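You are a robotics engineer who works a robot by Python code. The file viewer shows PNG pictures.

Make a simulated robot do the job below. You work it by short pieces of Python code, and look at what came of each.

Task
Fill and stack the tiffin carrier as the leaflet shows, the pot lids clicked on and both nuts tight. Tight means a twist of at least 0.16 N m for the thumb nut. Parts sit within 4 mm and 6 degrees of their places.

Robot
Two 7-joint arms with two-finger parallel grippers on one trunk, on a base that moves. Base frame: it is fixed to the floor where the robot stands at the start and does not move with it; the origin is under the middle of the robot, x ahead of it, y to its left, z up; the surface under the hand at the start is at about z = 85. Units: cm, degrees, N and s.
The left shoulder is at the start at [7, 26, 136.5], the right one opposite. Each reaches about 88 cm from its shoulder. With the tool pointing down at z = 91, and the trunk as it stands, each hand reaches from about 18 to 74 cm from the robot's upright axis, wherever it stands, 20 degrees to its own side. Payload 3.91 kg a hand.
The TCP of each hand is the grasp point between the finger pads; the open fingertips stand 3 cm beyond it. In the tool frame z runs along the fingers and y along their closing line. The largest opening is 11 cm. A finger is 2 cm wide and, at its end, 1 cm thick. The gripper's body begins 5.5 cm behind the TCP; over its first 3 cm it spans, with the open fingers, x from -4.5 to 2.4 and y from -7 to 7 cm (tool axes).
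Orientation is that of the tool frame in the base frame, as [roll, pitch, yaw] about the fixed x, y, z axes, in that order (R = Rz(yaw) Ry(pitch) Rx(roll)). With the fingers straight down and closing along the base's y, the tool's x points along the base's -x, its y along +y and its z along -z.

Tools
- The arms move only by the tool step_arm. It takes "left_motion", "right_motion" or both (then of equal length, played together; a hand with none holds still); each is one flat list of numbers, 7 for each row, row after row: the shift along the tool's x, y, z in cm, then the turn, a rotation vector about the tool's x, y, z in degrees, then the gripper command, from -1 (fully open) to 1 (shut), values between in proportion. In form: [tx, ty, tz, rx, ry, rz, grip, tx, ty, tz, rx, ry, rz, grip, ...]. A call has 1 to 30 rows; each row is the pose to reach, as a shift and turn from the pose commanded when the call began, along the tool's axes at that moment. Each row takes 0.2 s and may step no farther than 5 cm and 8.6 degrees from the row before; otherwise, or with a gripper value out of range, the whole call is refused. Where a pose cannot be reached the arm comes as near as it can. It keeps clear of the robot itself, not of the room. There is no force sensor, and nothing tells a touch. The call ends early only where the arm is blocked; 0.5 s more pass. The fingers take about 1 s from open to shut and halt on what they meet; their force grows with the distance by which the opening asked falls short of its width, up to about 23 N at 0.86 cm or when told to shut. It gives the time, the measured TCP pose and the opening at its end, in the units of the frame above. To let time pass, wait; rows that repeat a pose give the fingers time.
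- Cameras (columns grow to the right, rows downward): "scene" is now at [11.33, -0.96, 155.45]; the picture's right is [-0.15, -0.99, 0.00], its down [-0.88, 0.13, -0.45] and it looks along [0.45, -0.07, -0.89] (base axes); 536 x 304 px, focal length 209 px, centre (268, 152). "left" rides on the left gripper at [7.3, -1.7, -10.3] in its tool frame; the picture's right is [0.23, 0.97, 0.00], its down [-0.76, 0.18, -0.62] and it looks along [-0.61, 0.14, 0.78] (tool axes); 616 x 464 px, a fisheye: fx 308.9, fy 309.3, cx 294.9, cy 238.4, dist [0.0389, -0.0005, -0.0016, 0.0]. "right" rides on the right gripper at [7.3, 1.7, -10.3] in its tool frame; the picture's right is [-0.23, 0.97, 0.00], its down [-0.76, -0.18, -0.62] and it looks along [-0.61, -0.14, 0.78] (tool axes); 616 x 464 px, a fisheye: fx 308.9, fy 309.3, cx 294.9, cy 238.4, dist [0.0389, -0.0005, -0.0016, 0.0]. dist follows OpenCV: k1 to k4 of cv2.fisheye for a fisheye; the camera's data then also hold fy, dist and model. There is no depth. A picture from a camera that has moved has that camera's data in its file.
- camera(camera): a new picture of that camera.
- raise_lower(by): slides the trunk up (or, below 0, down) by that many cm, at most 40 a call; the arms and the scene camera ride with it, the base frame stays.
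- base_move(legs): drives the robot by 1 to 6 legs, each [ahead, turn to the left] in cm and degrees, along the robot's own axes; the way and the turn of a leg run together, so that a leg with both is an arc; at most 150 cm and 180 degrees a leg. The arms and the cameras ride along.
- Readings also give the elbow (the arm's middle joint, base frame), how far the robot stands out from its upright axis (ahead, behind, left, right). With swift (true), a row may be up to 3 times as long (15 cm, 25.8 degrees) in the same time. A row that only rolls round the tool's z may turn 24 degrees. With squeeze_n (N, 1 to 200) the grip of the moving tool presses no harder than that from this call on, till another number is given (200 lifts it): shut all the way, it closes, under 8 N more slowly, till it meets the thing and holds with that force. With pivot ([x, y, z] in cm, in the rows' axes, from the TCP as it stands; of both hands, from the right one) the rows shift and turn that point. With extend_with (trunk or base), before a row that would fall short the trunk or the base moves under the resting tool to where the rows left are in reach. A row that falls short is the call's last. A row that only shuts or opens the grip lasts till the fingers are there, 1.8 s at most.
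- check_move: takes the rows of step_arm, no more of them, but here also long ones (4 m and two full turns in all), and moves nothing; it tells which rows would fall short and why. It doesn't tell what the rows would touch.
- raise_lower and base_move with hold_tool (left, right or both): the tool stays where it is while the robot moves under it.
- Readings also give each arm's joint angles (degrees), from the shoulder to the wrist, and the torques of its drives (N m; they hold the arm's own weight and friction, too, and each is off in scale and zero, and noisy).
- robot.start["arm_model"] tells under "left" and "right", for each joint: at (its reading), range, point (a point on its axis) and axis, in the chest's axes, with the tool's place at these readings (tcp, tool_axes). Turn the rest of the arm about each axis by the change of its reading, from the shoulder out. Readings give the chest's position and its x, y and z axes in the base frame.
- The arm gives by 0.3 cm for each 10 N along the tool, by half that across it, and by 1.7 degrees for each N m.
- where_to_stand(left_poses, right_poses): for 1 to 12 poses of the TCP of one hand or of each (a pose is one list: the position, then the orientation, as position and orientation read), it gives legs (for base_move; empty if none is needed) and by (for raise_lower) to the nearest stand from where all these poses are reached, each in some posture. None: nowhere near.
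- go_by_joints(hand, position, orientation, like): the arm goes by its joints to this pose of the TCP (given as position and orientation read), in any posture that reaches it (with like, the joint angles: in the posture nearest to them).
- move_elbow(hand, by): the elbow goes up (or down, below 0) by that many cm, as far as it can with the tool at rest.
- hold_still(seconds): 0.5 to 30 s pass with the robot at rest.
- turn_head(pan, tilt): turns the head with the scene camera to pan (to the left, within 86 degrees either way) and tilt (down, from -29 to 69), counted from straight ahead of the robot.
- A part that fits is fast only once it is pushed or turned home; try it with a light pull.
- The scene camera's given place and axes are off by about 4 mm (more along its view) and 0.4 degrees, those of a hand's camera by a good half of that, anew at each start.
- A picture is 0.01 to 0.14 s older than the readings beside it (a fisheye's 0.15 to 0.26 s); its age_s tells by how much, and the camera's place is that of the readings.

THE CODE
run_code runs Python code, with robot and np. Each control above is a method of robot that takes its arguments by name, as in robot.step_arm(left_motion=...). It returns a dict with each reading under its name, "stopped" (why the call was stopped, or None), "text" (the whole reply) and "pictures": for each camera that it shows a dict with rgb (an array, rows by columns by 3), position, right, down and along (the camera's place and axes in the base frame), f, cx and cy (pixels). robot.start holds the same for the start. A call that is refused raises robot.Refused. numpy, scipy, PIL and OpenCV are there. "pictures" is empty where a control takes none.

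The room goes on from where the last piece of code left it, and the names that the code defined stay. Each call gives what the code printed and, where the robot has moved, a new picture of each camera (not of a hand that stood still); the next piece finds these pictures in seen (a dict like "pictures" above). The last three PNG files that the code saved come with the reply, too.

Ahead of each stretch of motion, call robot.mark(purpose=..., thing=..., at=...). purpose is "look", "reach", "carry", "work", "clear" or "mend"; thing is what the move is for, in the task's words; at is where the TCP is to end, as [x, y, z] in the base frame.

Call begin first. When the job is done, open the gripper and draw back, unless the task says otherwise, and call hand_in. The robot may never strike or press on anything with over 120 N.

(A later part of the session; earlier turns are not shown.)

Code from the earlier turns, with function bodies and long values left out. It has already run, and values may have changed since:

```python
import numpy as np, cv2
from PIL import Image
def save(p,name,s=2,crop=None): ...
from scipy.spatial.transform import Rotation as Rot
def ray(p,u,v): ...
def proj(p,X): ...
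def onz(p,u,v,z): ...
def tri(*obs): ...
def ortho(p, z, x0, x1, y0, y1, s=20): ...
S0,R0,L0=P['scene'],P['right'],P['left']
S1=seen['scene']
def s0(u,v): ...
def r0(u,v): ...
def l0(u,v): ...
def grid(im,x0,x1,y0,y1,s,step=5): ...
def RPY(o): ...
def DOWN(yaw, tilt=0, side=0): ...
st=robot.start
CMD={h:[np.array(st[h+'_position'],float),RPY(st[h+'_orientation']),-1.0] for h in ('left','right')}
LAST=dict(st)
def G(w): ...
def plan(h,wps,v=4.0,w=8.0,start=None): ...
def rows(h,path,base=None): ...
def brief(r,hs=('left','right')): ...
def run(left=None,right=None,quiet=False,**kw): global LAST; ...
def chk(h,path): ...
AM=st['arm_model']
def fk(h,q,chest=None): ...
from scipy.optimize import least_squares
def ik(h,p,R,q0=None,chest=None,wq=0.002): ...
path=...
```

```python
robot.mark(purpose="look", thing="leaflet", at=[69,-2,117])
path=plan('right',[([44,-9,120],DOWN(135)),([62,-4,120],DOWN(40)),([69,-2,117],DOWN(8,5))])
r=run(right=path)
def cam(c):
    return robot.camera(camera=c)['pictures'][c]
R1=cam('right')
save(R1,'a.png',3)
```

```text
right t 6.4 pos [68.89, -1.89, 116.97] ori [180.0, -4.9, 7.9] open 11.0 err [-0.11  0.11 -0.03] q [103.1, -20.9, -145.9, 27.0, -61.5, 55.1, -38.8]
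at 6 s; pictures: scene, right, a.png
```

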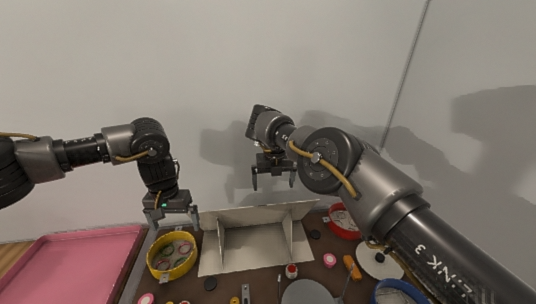

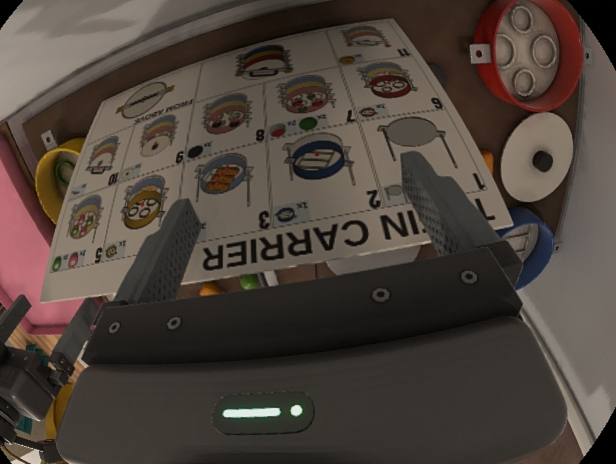

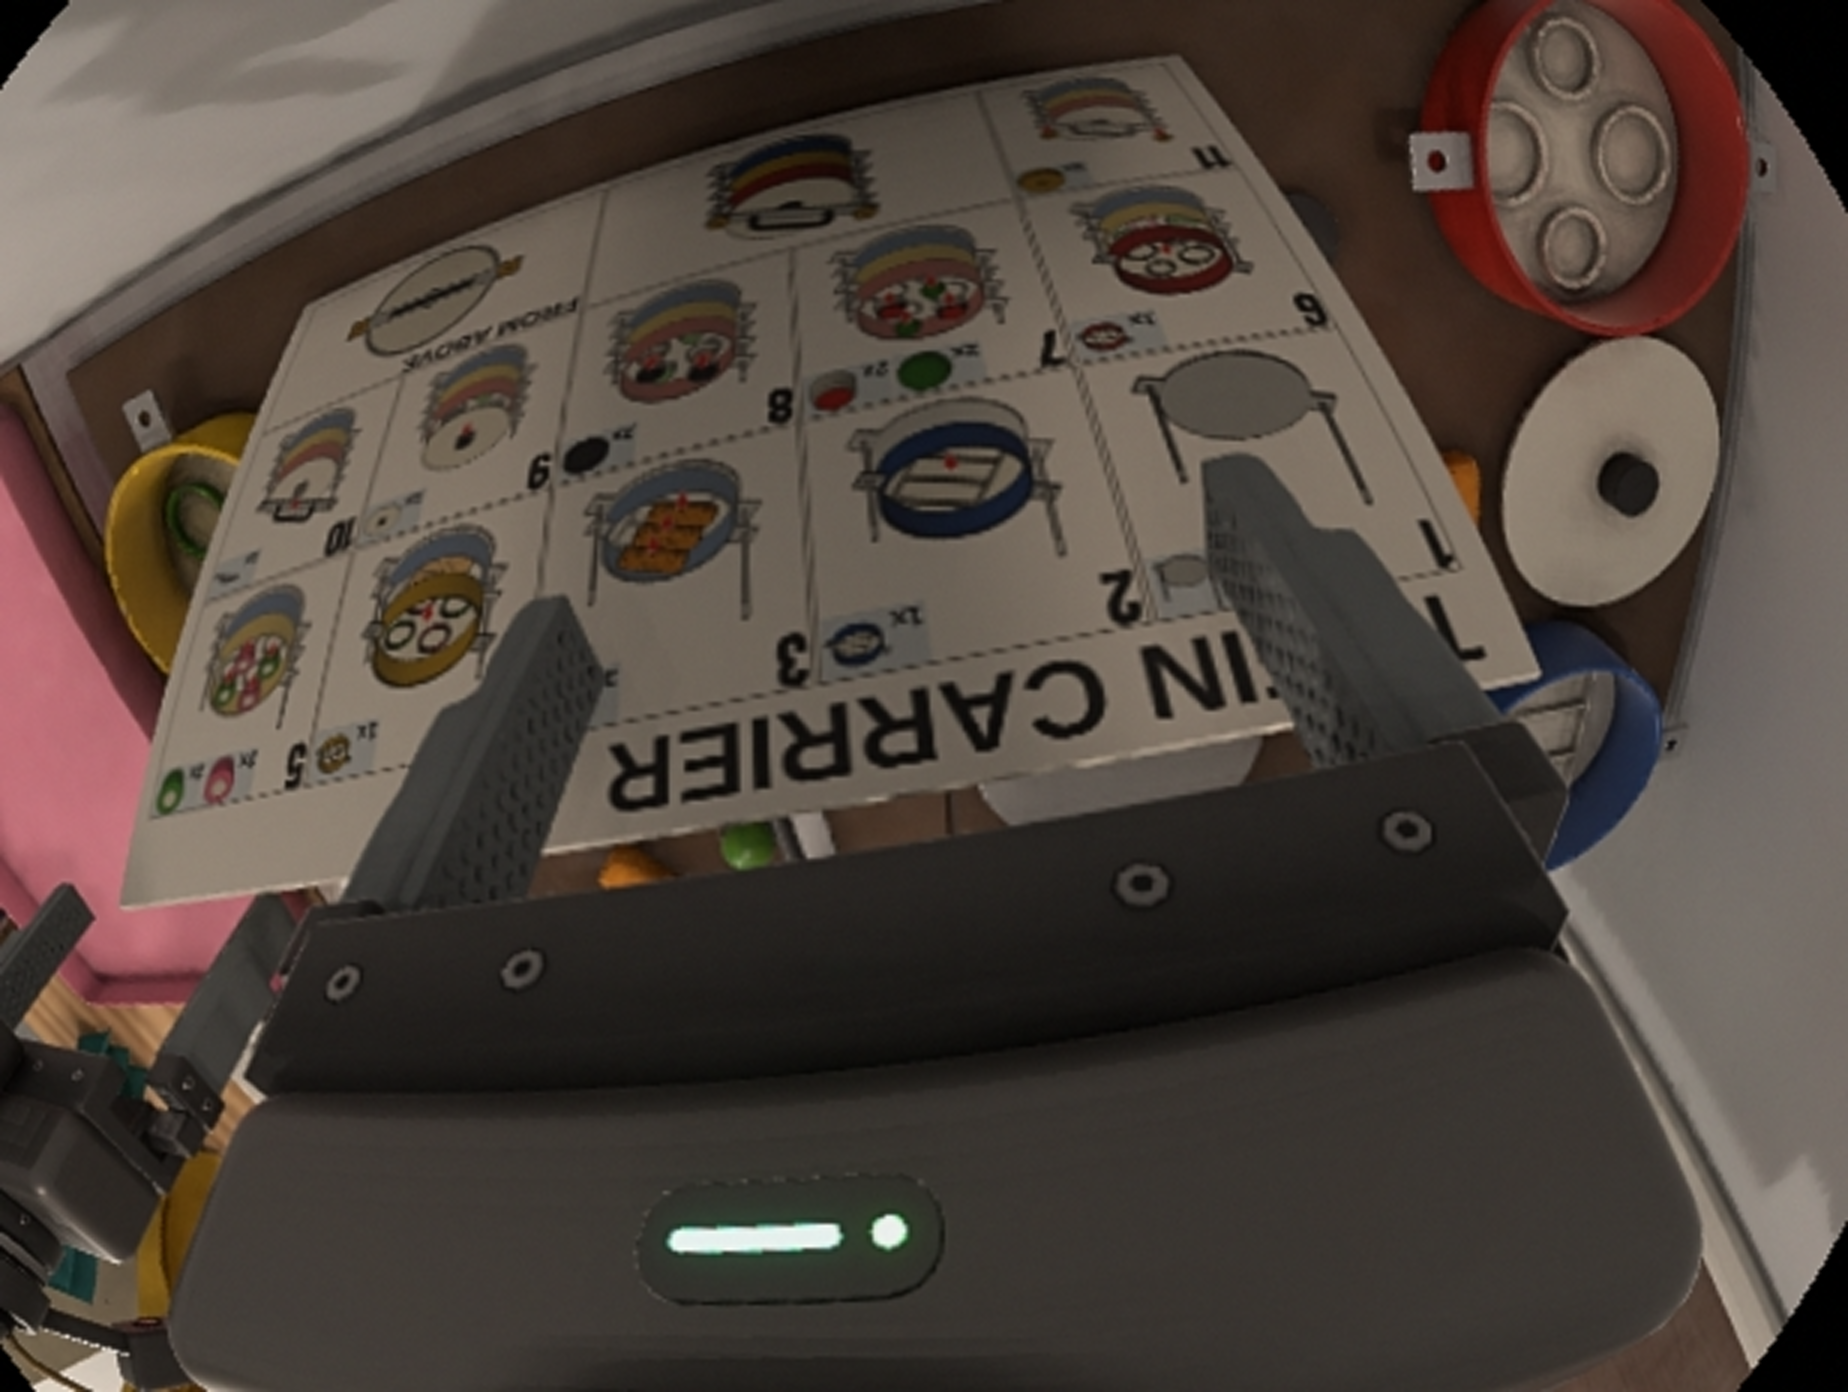

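```python
def camavg(c,n=6):
    ps=[cam(c) for _ in range(n)]
    p=dict(ps[-1]); p['rgb']=np.mean([q['rgb'].astype(np.float32) for q in ps],0).round().astype(np.uint8); return p
R1=camavg('right',8); S2=camavg('scene',6)
def q3(u,v): return ((u+.5)/3-.5,(v+.5)/3-.5)
TL=onz(R1,*q3(1540,680),112.5);TR=onz(R1,*q3(122,905),112.5);BL=onz(R1,*q3(1178,55),86);BR=onz(R1,*q3(305,305),86)
print(TL,TR,BL,BR)
s=45;W,H=int(42*s),int(31*s)
a,b=np.meshgrid(np.linspace(0,1,W),np.linspace(0,1,H))
X=(TL*(1-a)[...,None]+TR*a[...,None])*(1-b)[...,None]+(BL*(1-a)[...,None]+BR*a[...,None])*b[...,None]
uv=proj(R1,X).astype(np.float32)
im=cv2.remap(R1['rgb'],uv[...,0],uv[...,1],cv2.INTER_LANCZOS4).astype(float)
LEAF=np.clip(im*1.7,0,255).astype(np.uint8)
Image.fromarray(LEAF).save('a.png')
save(S2,'b.png',6,(130,180,430,304))
```

```text
[ 65.17705346 -16.36060229 112.5       ] [ 60.06819548  23.42218916 112.5       ] [ 79.91674815 -14.75046868  86.        ] [74.31855311 26.84299414 86.        ]
at 6 s; pictures: a.png, b.png
```

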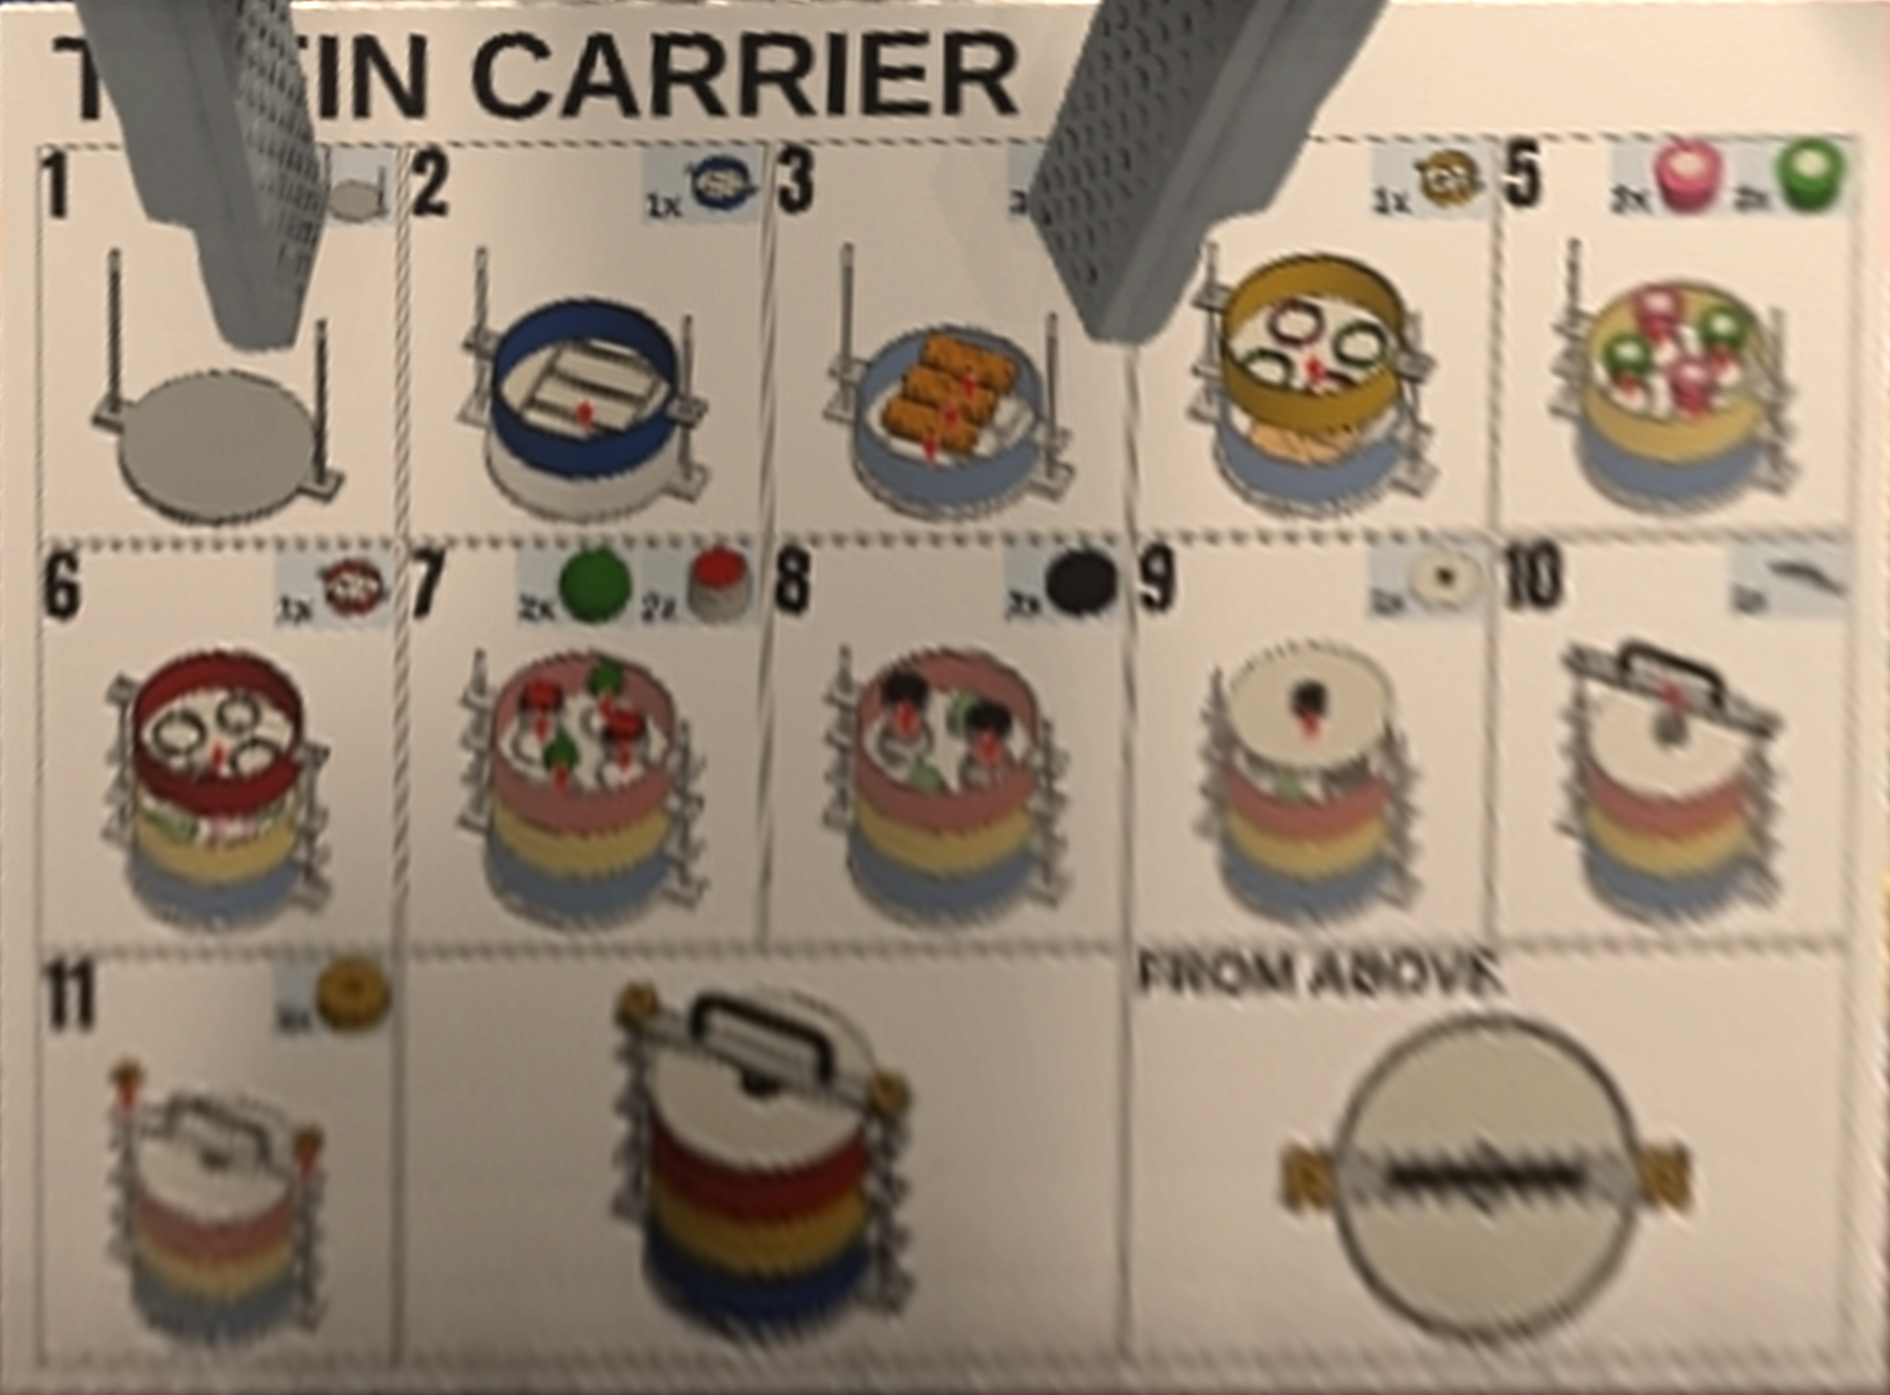

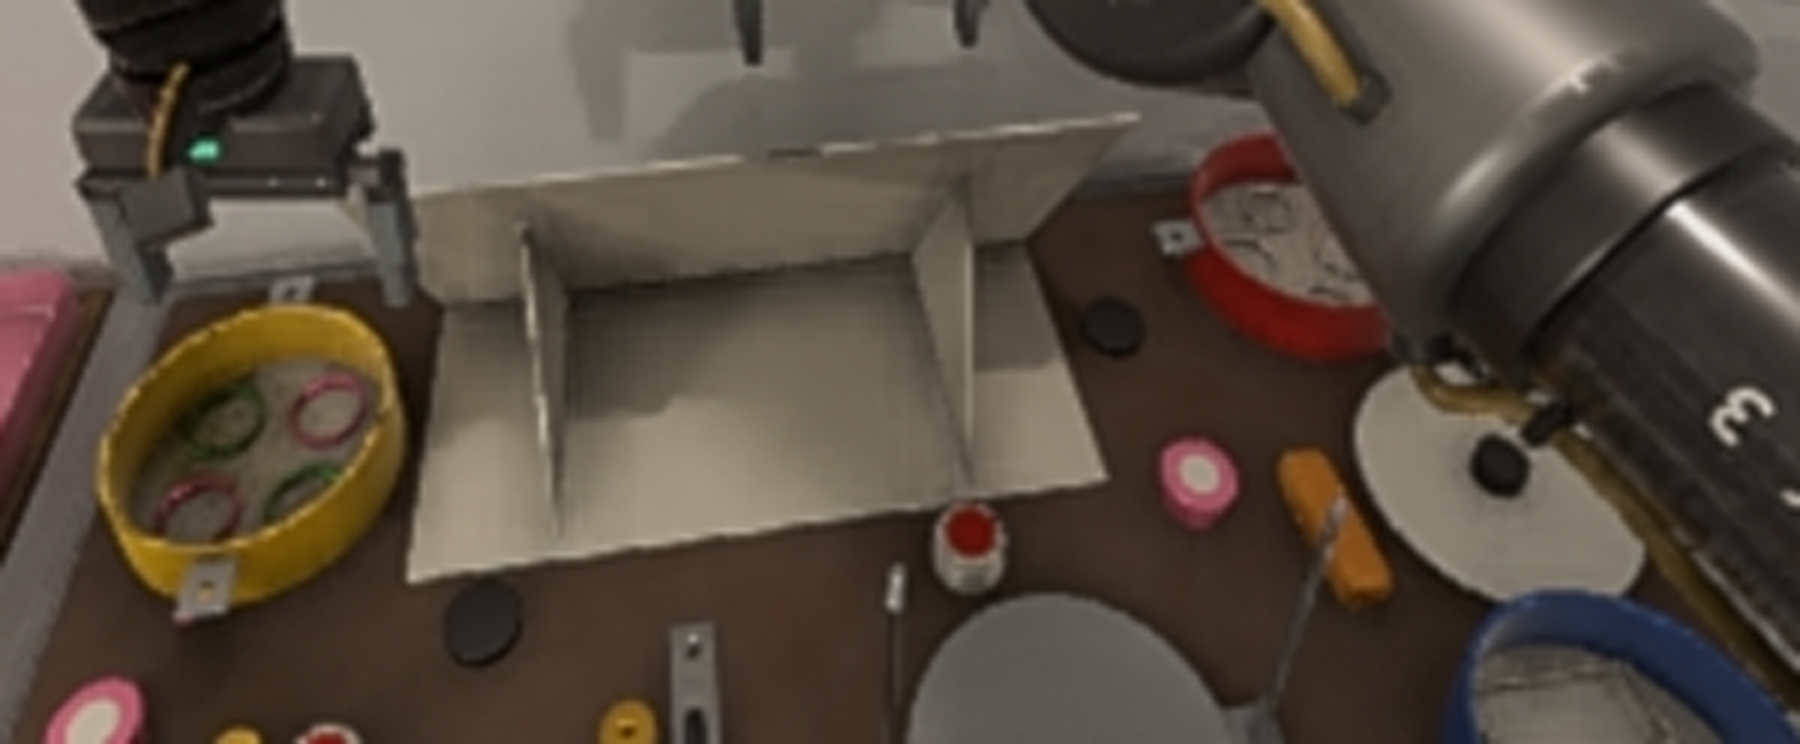

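```python
Image.fromarray(LEAF[130:950,380:1140]).resize((1520,1640),Image.BICUBIC).save('c.png')
robot.mark(purpose="look", thing="tiffin carrier parts", at=[69,-2,117])
r=robot.turn_head(pan=-8,tilt=56)
S3=camavg('scene',8)
save(S3,'a.png',5,(100,50,440,270))
print('wall end floor',onz(*r0(400,90),0),onz(*r0(452,185),0),onz(*r0(385,60),0))
def s1(u,v): return (S1,(u+.5)/3-.5,(v+.5)/3-.5)
print(ray(*s1(1285,5)),ray(*s1(1130,490)))
for z in (85,86):
  print(onz(R1,*q3(1745,60),z),onz(R1,*q3(1668,710),z),onz(R1,*q3(1100,0),z),onz(R1,*q3(68,372),z))
Image.fromarray(grid(ortho(R1,86,35,95,-60,0,25),35,95,-60,0,25)).save('b.png')
```

```text
wall end floor [ 1.76766828e+01 -5.83662626e+01  1.42108547e-14] [ 34.79480576 -55.54320271   0.        ] [ 12.31532205 -59.06909226   0.        ]
(array([1.4180e+01, 2.0000e-02, 1.6004e+02]), array([ 0.84547123, -0.52699929,  0.08625949])) (array([1.4180e+01, 2.0000e-02, 1.6004e+02]), array([ 0.74491901, -0.45944118, -0.48371086]))
[ 84.62165947 -48.03376664  85.        ] [ 43.36715152 -53.23166949  85.        ] [ 82.44011466 -11.72985272  85.        ] [75.22562222 46.45769763 85.        ]
[ 84.41118034 -46.98217571  86.        ] [ 44.11809182 -52.05894356  86.        ] [ 82.28047554 -11.52430966  86.        ] [75.23411389 45.30720363 86.        ]
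at 8 s; pictures: scene, c.png, a.png, b.png
```

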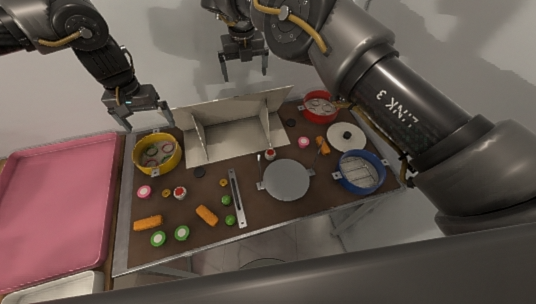

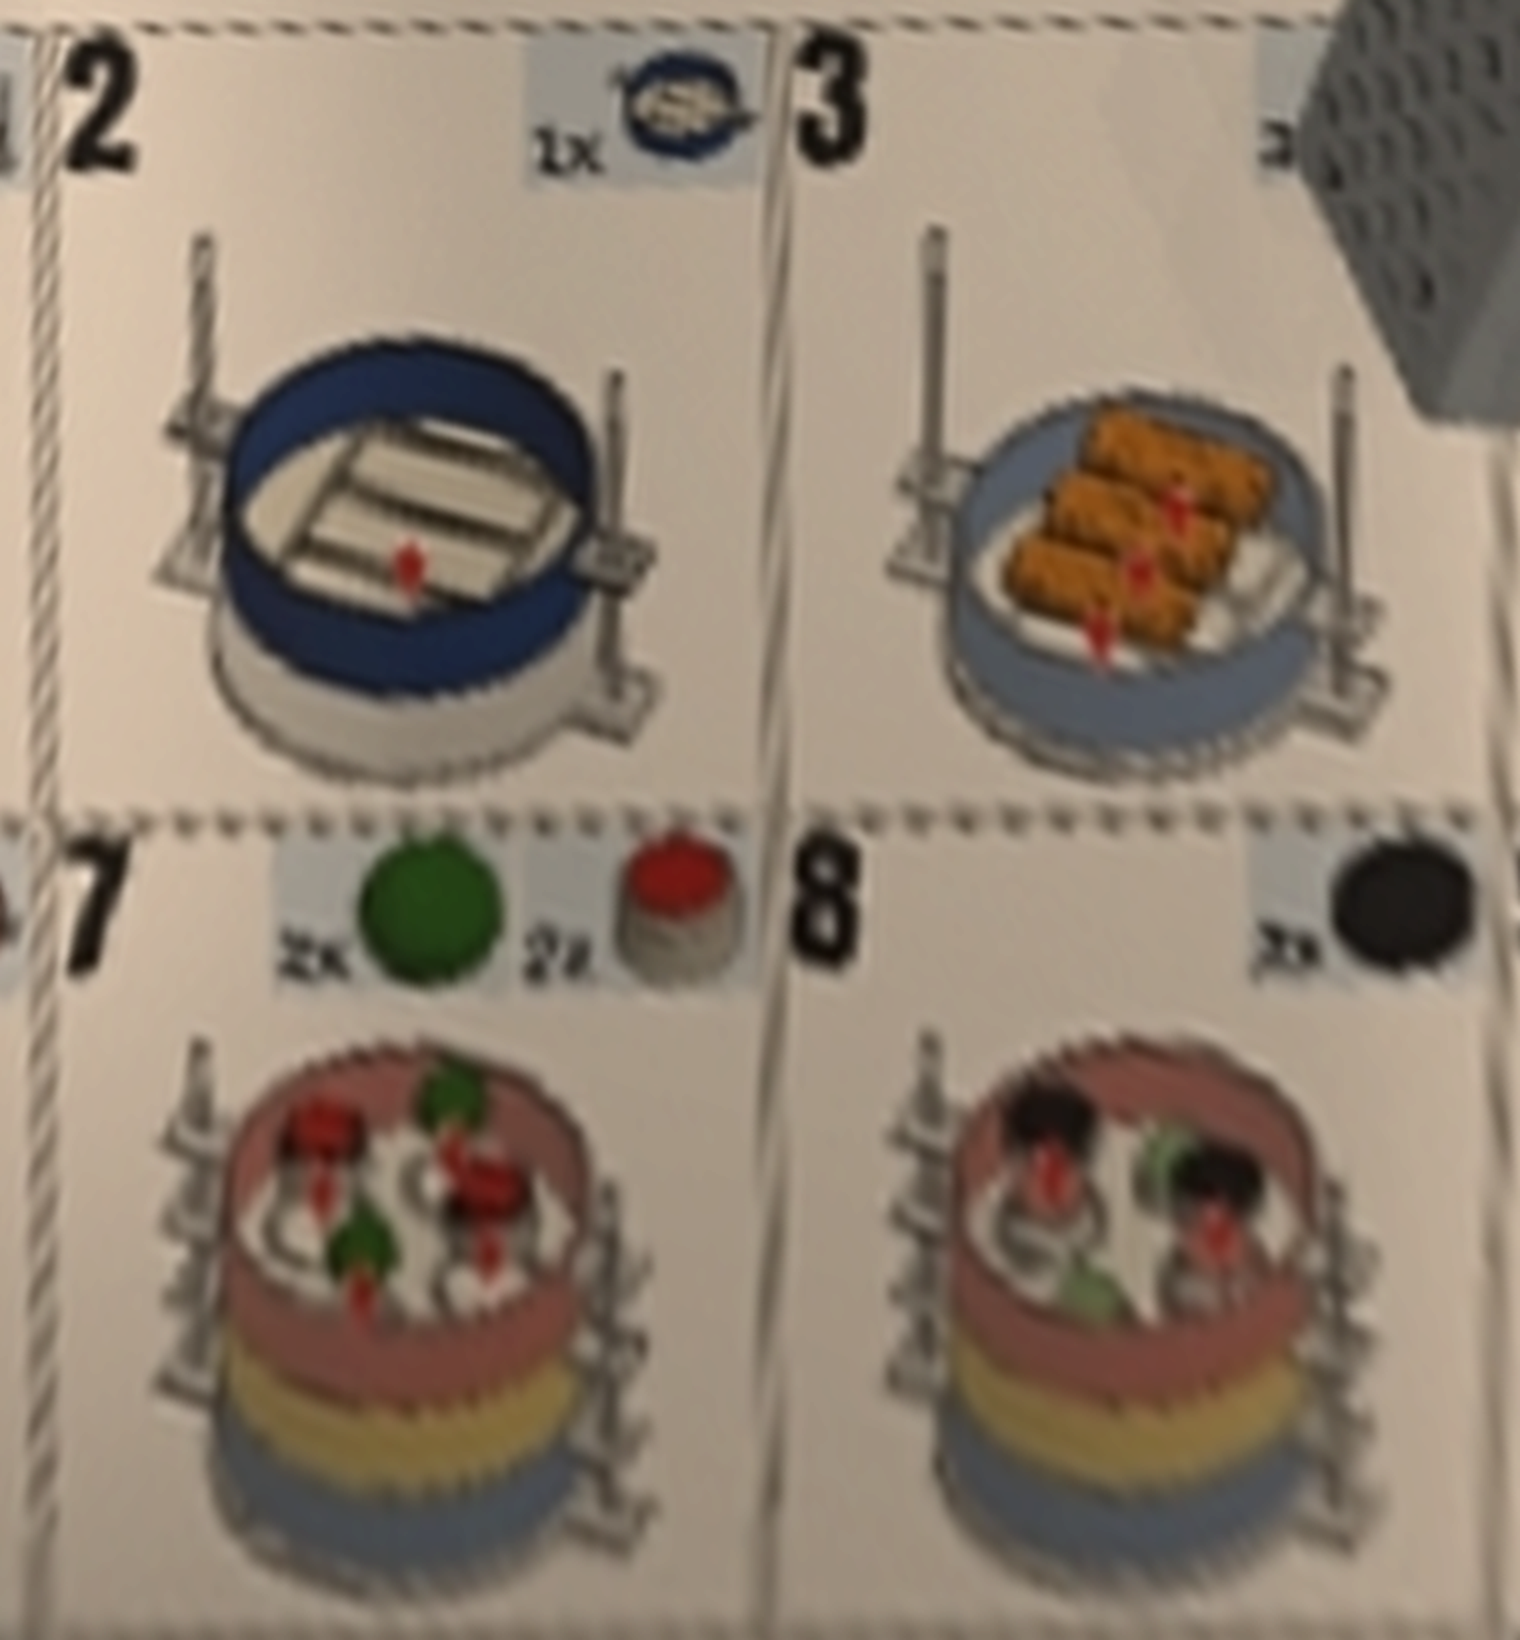

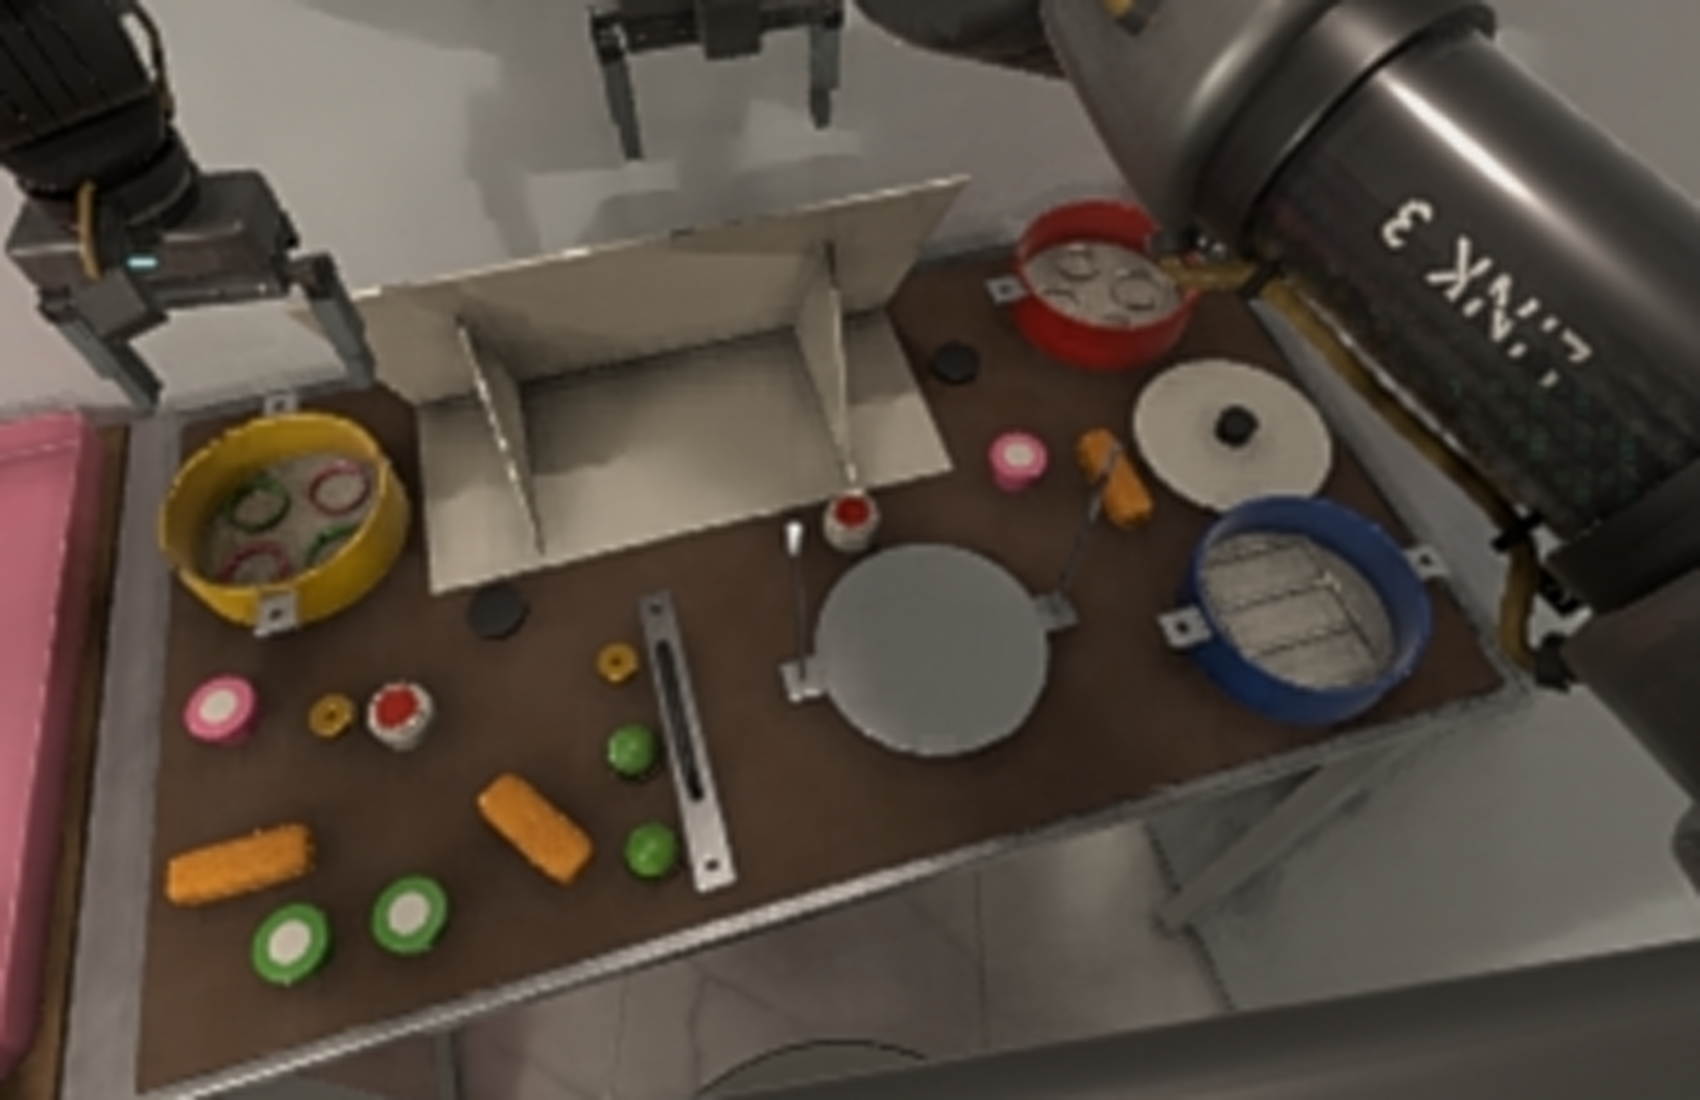

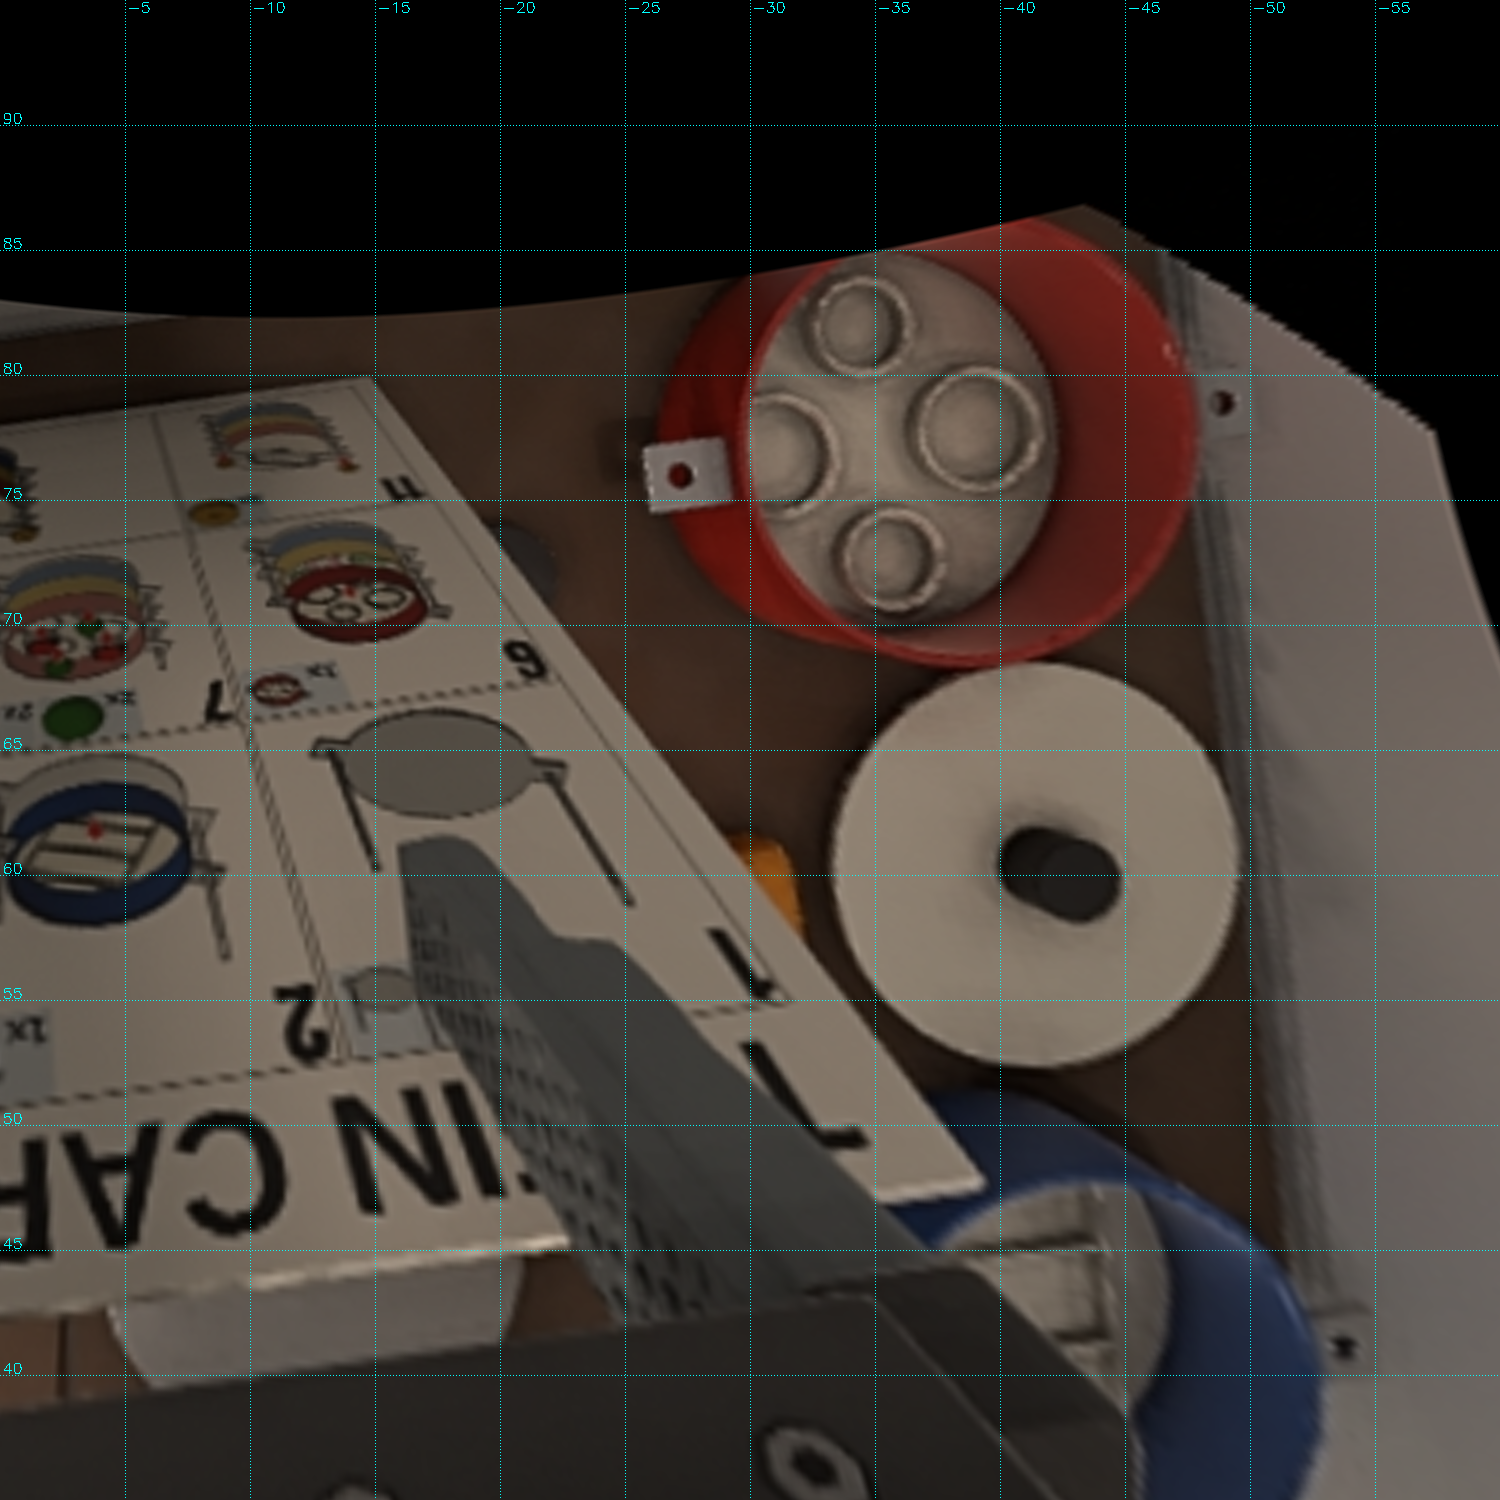

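```python
def fkpt(h,q,i,chest=None):
    m=AM[h]; p=np.array(m['point'][i],float)
    for j in range(i-1,-1,-1):
        a=np.array(m['axis'][j]); a=a/np.linalg.norm(a); c=np.array(m['point'][j])
        p=c+Rot.from_rotvec(a*np.radians(q[j]-m['at'][j])).apply(p-c)
    return p+np.array(chest if chest is not None else LAST['chest position'])
def wallR(p): return (p[1]-(-60.5+0.148*p[0]))*0.989
def family(h,p,R,chest=None,n=25):
    rg=np.array(AM[h]['range'],float); rs=np.random.RandomState(0); out=[]
    for k in range(n):
        q,e=ik(h,np.array(p,float),R,rg[:,0]+rs.rand(7)*(rg[:,1]-rg[:,0]),chest,wq=0.0005)
        if e<0.1: out.append((fkpt(h,q,3,chest).round(0),q))
    out.sort(key=lambda t:t[0][2])
    for el,q in out: print('  elbow',el,'wall %.0f'%wallR(el),q.round(0))
print(LAST['right_elbow'],fkpt('right',LAST['right_joint angles'],3),fk('right',LAST['right_joint angles'])[0],LAST['chest position'])
for nm,p in [('blue pick',[36.3,-41,91]),('blue lifted',[36.3,-41,113]),('over rods',[38,-14,113]),('red pick',[69,-36,91]),('lid',[60,-41,89])]:
    print(nm); family('right',p,DOWN(98),n=14)
r=chk('right',plan('right',[([64,-4,120],DOWN(20)),([55,-10,120],DOWN(50))])); print(r.keys())
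```

```text
[41.42, -10.9, 141.63] [ 41.54162335 -10.81092105 141.96807719] [ 69.01000975  -1.83031323 117.10309064] [0.17, 0.09, 136.58]
blue pick
  elbow [ 20. -58. 120.] wall -0 [  34.   61.  -54.  112.  -84.  -28. -147.]
  elbow [ 20. -58. 120.] wall -0 [  34.   61.  -54.  112.  -84.  -28. -147.]
  elbow [ 24. -59. 127.] wall -2 [  61.   64.  -94.  113.  -66.  -23. -143.]
  elbow [ 45. -30. 137.] wall 24 [  94.    4.  147.  115.   34.  -17. -115.]
blue lifted
  elbow [ 23. -60. 142.] wall -3 [ 113.   69. -112.  135.  -84.    5. -123.]
  elbow [ 25. -53. 157.] wall 4 [ -35.  134.    9.  134.  -42.    4. -124.]
  elbow [ 27. -48. 160.] wall 8 [ -34.  144.   -2.  134.  -27.    4. -124.]
  elbow [ 36. -30. 161.] wall 25 [ 134.    4.  143.  134.   24.    4. -126.]
over rods
  elbow [ 43. -37. 142.] wall 17 [ 99.  21. -94. 134. -84.   5. -75.]
  elbow [ 43. -37. 142.] wall 17 [ 99.  21. -94. 134. -84.   5. -75.]
  elbow [ 43. -36. 145.] wall 18 [ 104.   21. -102.  134.  -76.    5.  -76.]
  elbow [ 42. -36. 147.] wall 18 [ 109.   20. -108.  134.  -70.    5.  -76.]
red pick
  elbow [ 39. -32. 117.] wall 22 [ 53.   8.   5.  30.  -6. -83.  78.]
  elbow [ 40. -33. 118.] wall 21 [ 56.  11.   3.  24. -22. -80.  94.]
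  elbow [ 41. -29. 119.] wall 25 [ 58.   4.   9.  21.  26. -78.  48.]
  elbow [ 41. -29. 120.] wall 25 [ 60.   4.  11.  18.  29. -75.  45.]
  elbow [ 43. -30. 124.] wall 24 [ 67.   5.  14.   2.  28. -66.  46.]
lid
  elbow [ 30. -32. 107.] wall 24 [ 33.   9.  11.  63.   9. -97.  59.]
  elbow [ 31. -32. 108.] wall 24 [ 35.   9.   6.  60.  31. -97.  41.]
  elbow [ 31. -34. 108.] wall 22 [ 35.  10.  20.  60. -32. -97.  92.]
  elbow [ 32. -35. 109.] wall 21 [ 38.  12.  21.  54. -53. -95. 110.]
  elbow [ 39. -44. 125.] wall 11 [  71.   32.  -98.   47.  -66.    1. -172.]
  elbow [ 39. -44. 125.] wall 11 [  71.   32.  -98.   47.  -66.    1. -172.]
  elbow [ 39. -44. 127.] wall 11 [  75.   32. -111.   50.  -60.    8. -165.]
  elbow [ 44. -29. 128.] wall 25 [ 80.   0. 128.  53.  53.  13. -69.]
  elbow [ 44. -31. 131.] wall 23 [ 86.   4. 147.  59.  36.  22. -85.]
  elbow [ 41. -41. 132.] wall 13 [  86.   27. -147.   59.  -34.   22. -141.]
every row is in reach
dict_keys(['stopped', 'text', 'every row is in reach', 'pictures'])
at 8 s; pictures: scene
```

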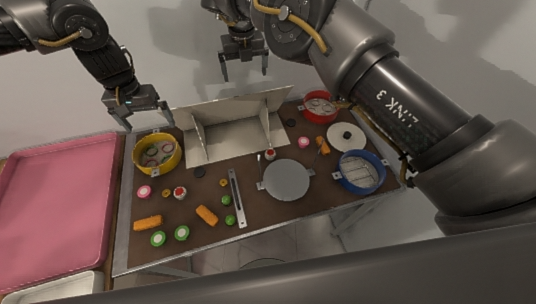

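```python
def ik3(h,p,R,q3,q0,chest=None):
    rg=np.array(AM[h]['range'],float); idx=[0,1,3,4,5,6]
    def full(x):
        q=np.zeros(7); q[idx]=x; q[2]=q3; return q
    def f(x):
        a,B=fk(h,full(x),chest); return np.r_[a-p,(B.inv()*R).as_rotvec()*20]
    s=least_squares(f,np.array(q0,float)[idx]); q=full(s.x)
    ok=np.all(q>=rg[:,0]-.1)and np.all(q<=rg[:,1]+.1) and np.linalg.norm(s.fun)<.05
    return q,ok
def sweep(h,p,R,chest=None,q3s=(-147,-130,-110,-90)):
    o=[]
    for q3 in q3s:
        q,ok=ik3(h,np.array(p,float),R,q3,[90,30,q3,90,-60,0,-100 if h=='right' else 50],chest); el=fkpt(h,q,3,chest)
        print('   q3',q3,'ok' if ok else 'NO',el.round(0),'wall %.0f'%wallR(el),q.round(0))
for nm,p,yaw in [('far',[52.7,-38.5,91],98),('far up',[52.7,-38.5,112],98),('near-left',[37.5,-35.2,91],58),('near-left up',[37.5,-35.2,112],58),('far-left',[50,-33.5,91],138),('far-left up',[50,-33.5,112],138),('place far',[54.4,-12,92],98),('place far up',[54.4,-12,112],98)]:
    print(nm); sweep('right',p,DOWN(yaw))
```

```text
far
   q3 -147 ok [ 40. -46. 136.] wall 9 [  94.   34. -147.   85.  -35.    7. -134.]
   q3 -130 ok [ 38. -48. 133.] wall 7 [  87.   39. -130.   83.  -48.    2. -142.]
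   q3 -110 ok [ 36. -50. 129.] wall 5 [  78.   43. -110.   81.  -61.   -4. -150.]
   q3 -90 ok [ 34. -50. 126.] wall 5 [  68.   45.  -90.   78.  -71.  -12. -156.]
far up
   q3 -147 ok [ 34. -48. 151.] wall 7 [ 123.   38. -147.  101.  -51.   18. -132.]
   q3 -130 ok [ 34. -51. 147.] wall 5 [ 115.   44. -130.   99.  -66.   14. -136.]
   q3 -110 ok [ 34. -52. 142.] wall 3 [ 104.   48. -110.   97.  -80.    8. -140.]
   q3 -90 NO [ 34. -53. 138.] wall 3 [  93.   49.  -90.   95.  -92.    2. -143.]
near-left
   q3 -147 ok [ 36. -50. 136.] wall 5 [  93.   43. -147.  117.  -38.  -19.  -85.]
   q3 -130 ok [ 33. -53. 132.] wall 2 [  85.   50. -130.  116.  -50.  -21.  -88.]
   q3 -110 ok [ 30. -55. 128.] wall 1 [  73.   54. -110.  115.  -62.  -23.  -91.]
   q3 -90 ok [ 28. -55. 124.] wall 1 [ 59.  56. -90. 115. -73. -26. -93.]
near-left up
   q3 -147 ok [ 29. -53. 152.] wall 3 [ 131.   47. -147.  136.  -55.    2.  -72.]
   q3 -130 ok [ 29. -55. 147.] wall 1 [ 121.   54. -130.  136.  -68.    2.  -71.]
   q3 -110 ok [ 29. -57. 143.] wall -0 [ 108.   58. -110.  137.  -80.    3.  -71.]
   q3 -90 NO [ 29. -57. 138.] wall -1 [ 94.  60. -90. 137. -91.   4. -71.]
far-left
   q3 -147 ok [ 41. -44. 137.] wall 11 [  95.   31. -147.   94.  -35.    1. -166.]
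   q3 -130 NO [ 39. -47. 133.] wall 8 [  88.   37. -130.   93.  -49.   -4. -173.]
   q3 -110 NO [ 36. -49. 129.] wall 6 [  77.   41. -110.   91.  -62.  -10. -180.]
   q3 -90 NO [ 35. -49. 125.] wall 6 [  67.   43.  -90.   88.  -73.  -16. -185.]
far-left up
   q3 -147 ok [ 35. -46. 153.] wall 9 [ 125.   34. -147.  111.  -48.   15. -161.]
   q3 -130 ok [ 35. -49. 148.] wall 6 [ 117.   41. -130.  109.  -63.   12. -164.]
   q3 -110 ok [ 35. -51. 143.] wall 4 [ 105.   46. -110.  108.  -78.    7. -167.]
   q3 -90 NO [ 35. -52. 138.] wall 4 [  93.   47.  -90.  106.  -92.    2. -169.]
place far
   q3 -147 ok [ 45. -24. 137.] wall 29 [  94.   -0. -147.   82.  -34.   11. -102.]
   q3 -130 ok [ 45. -28. 133.] wall 26 [  88.    7. -130.   79.  -50.    5. -113.]
   q3 -110 ok [ 44. -30. 128.] wall 23 [  79.   11. -110.   75.  -66.   -5. -123.]
   q3 -90 ok [ 42. -31. 124.] wall 23 [  70.   13.  -90.   71.  -79.  -17. -131.]
place far up
   q3 -147 ok [ 41. -25. 155.] wall 29 [ 122.    1. -147.   98.  -31.   25.  -94.]
   q3 -130 ok [ 42. -29. 151.] wall 25 [ 115.    9. -130.   96.  -52.   21. -103.]
   q3 -110 ok [ 44. -32. 145.] wall 21 [ 104.   14. -110.   93.  -73.   13. -110.]
   q3 -90 NO [ 44. -33. 138.] wall 21 [  93.   16.  -90.   89.  -91.    3. -115.]
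at 8 s; pictures: none, as the robot has not moved
```

```python
for nm,p,yaw,t in [('far',[52.7,-38.5,91],98,-30),('far up',[52.7,-33,100],98,-30),('place far',[54.4,-12,92],98,-30),('place far up',[54.4,-12,112],98,-30),('near',[36.3,-41,91],98,-35),('near up',[36.3,-35,100],98,-35),('place near',[38,-14,92],98,-35),('place near up',[38,-14,112],98,-35)]:
    print(nm); sweep('right',p,DOWN(yaw,t))
for nm,p,yaw,t in [('red',[69,-36,91],98,0),('red up',[66,-33,108],98,0),('lid',[60.5,-41,89],98,0),('lid t',[60.5,-41,89],98,-20),('croq',[59,-30.5,88],98,0)]:
    print(nm); sweep('right',p,DOWN(yaw,t))
```

```text
far
   q3 -147 ok [ 44. -36. 134.] wall 18 [  89.   18. -147.   85.  -59.  -11. -117.]
   q3 -130 ok [ 42. -40. 130.] wall 15 [  83.   25. -130.   82.  -71.  -19. -124.]
   q3 -110 ok [ 40. -42. 126.] wall 12 [  74.   29. -110.   79.  -83.  -30. -131.]
   q3 -90 NO [ 38. -43. 122.] wall 12 [  65.   31.  -90.   76.  -93.  -41. -136.]
far up
   q3 -147 ok [ 44. -32. 142.] wall 22 [ 102.   12. -147.   97.  -64.   -3. -107.]
   q3 -130 ok [ 44. -36. 138.] wall 17 [  95.   20. -130.   94.  -79.  -10. -112.]
   q3 -110 NO [ 42. -39. 132.] wall 15 [  85.   25. -110.   91.  -95.  -20. -116.]
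   q3 -90 NO [ 41. -40. 127.] wall 14 [  74.   27.  -90.   87. -109.  -30. -118.]
place far
   q3 -147 ok [ 42. -13. 131.] wall 41 [  86.  -18. -147.   63.  -67.   13. -105.]
   q3 -130 ok [ 43. -15. 128.] wall 38 [  80.  -13. -130.   56.  -80.   -1. -114.]
   q3 -110 NO [ 42. -17. 125.] wall 37 [  73.   -9. -110.   50.  -91.  -19. -122.]
   q3 -90 NO [ 41. -18. 122.] wall 36 [  67.   -8.  -90.   43.  -99.  -39. -128.]
place far up
   q3 -147 ok [ 40. -13. 151.] wall 42 [ 118.  -18. -147.   88.  -59.   30.  -96.]
   q3 -130 ok [ 42. -17. 147.] wall 37 [ 110.  -10. -130.   83.  -80.   20. -105.]
   q3 -110 NO [ 44. -20. 141.] wall 34 [  99.   -5. -110.   77. -101.    4. -110.]
   q3 -90 NO [ 45. -21. 136.] wall 33 [  88.   -4.  -90.   70. -117.  -13. -111.]
near
   q3 -147 ok [ 42. -40. 130.] wall 14 [  84.   24. -147.  115.  -75.  -32.  -87.]
   q3 -130 NO [ 39. -44. 127.] wall 11 [  76.   32. -130.  114.  -90.  -36.  -90.]
   q3 -110 NO [ 35. -47. 122.] wall 8 [  64.   38. -110.  113. -106.  -41.  -91.]
   q3 -90 NO [ 32. -47. 117.] wall 8 [  52.   39.  -90.  111. -121.  -46.  -90.]
near up
   q3 -147 ok [ 45. -32. 139.] wall 22 [  97.   12. -147.  131.  -76.  -19.  -71.]
   q3 -130 NO [ 43. -38. 134.] wall 16 [  88.   22. -130.  130.  -95.  -19.  -71.]
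   q3 -110 NO [ 40. -41. 127.] wall 13 [  76.   28. -110.  130. -115.  -20.  -72.]
   q3 -90 NO [ 37. -42. 121.] wall 12 [  62.   30.  -90.  130. -133.  -21.  -71.]
place near
   q3 -147 ok [ 42. -10. 134.] wall 43 [  89.  -22. -147.  101.  -67.    3.  -68.]
   q3 -130 NO [ 43. -16. 128.] wall 38 [  79.  -11. -130.   97.  -88.   -7.  -74.]
   q3 -110 NO [ 41. -20. 121.] wall 34 [  67.   -4. -110.   92. -111.  -20.  -76.]
   q3 -90 NO [ 37. -21. 114.] wall 33 [  53.   -3.  -90.   87. -133.  -34.  -73.]
place near up
   q3 -147 NO [ 31.  -5. 157.] wall 50 [ 135.  -31. -147.  124.  -35.   23.  -62.]
   q3 -130 ok [ 39. -13. 153.] wall 41 [ 121.  -16. -130.  123.  -66.   20.  -65.]
   q3 -110 NO [ 44. -19. 144.] wall 35 [ 103.   -6. -110.  121.  -97.   16.  -67.]
   q3 -90 NO [ 45. -21. 133.] wall 33 [  85.   -3.  -90.  120. -125.   10.  -67.]
red
   q3 -147 NO [ 43. -30. 124.] wall 24 [  75.    9. -147.   17.  -44.   45. -151.]
   q3 -130 NO [ 43. -31. 125.] wall 23 [  75.   11. -130.   17.  -55.   32. -164.]
   q3 -110 NO [ 43. -31. 125.] wall 23 [  74.   12. -110.   15.  -63.   16. -178.]
   q3 -90 NO [ 43. -32. 125.] wall 22 [  72.   13.  -90.   11.  -67.    0. -190.]
red up
   q3 -147 ok [ 43. -36. 145.] wall 18 [ 107.   18. -147.   64.  -47.   35. -137.]
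   q3 -130 ok [ 43. -38. 142.] wall 16 [ 101.   22. -130.   58.  -64.   27. -149.]
   q3 -110 ok [ 43. -38. 138.] wall 16 [  94.   23. -110.   50.  -78.   15. -160.]
   q3 -90 NO [ 43. -38. 135.] wall 16 [  88.   23.  -90.   43.  -88.   -1. -168.]
lid
   q3 -147 ok [ 42. -41. 131.] wall 13 [  86.   26. -147.   58.  -34.   24. -142.]
   q3 -130 ok [ 41. -42. 129.] wall 12 [  81.   29. -130.   53.  -48.   18. -154.]
   q3 -110 ok [ 40. -43. 127.] wall 12 [  75.   31. -110.   48.  -60.    8. -167.]
   q3 -90 NO [ 39. -43. 124.] wall 12 [  69.   31.  -90.   42.  -69.   -4. -178.]
lid t
   q3 -147 ok [ 43. -36. 131.] wall 17 [  85.   19. -147.   60.  -48.    7. -136.]
   q3 -130 ok [ 42. -38. 129.] wall 16 [  80.   23. -130.   56.  -59.   -2. -147.]
   q3 -110 ok [ 41. -40. 126.] wall 14 [  74.   26. -110.   52.  -67.  -14. -158.]
   q3 -90 ok [ 39. -41. 123.] wall 14 [  68.   28.  -90.   49.  -73.  -27. -167.]
croq
   q3 -147 ok [ 43. -36. 132.] wall 18 [  87.   18. -147.   68.  -34.   16. -128.]
   q3 -130 ok [ 42. -38. 130.] wall 16 [  82.   23. -130.   64.  -47.   10. -140.]
   q3 -110 ok [ 41. -40. 126.] wall 14 [  75.   26. -110.   60.  -60.    1. -151.]
   q3 -90 ok [ 40. -40. 123.] wall 14 [  67.   27.  -90.   56.  -70.  -11. -161.]
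at 8 s; pictures: none, as the robot has not moved
```

```python
path=plan('right',[([65,-4,120.5],DOWN(10,2),9),([59,-8,120],DOWN(15,0),6),([51,-13,116],DOWN(25,-3),3.5)],v=3.5)
chk('right',path)
robot.mark(purpose="reach", thing="blue tier", at=[52.6,-40,91])
r=run(right=path); print(r['right_elbow'])
R2=camavg('right',6); S4=camavg('scene',6)
save(R2,'a.png',3)
```

```text
every row is in reach
right t 9.8 pos [50.97, -13.13, 116.0] ori [179.8, 2.7, 24.9] open 3.51 err [-0.03 -0.13  0.  ] q [112.9, 15.1, -114.9, 101.6, -68.9, 20.3, -30.2]
[41.72, -33.25, 149.9]
at 10 s; pictures: scene, right, a.png
```

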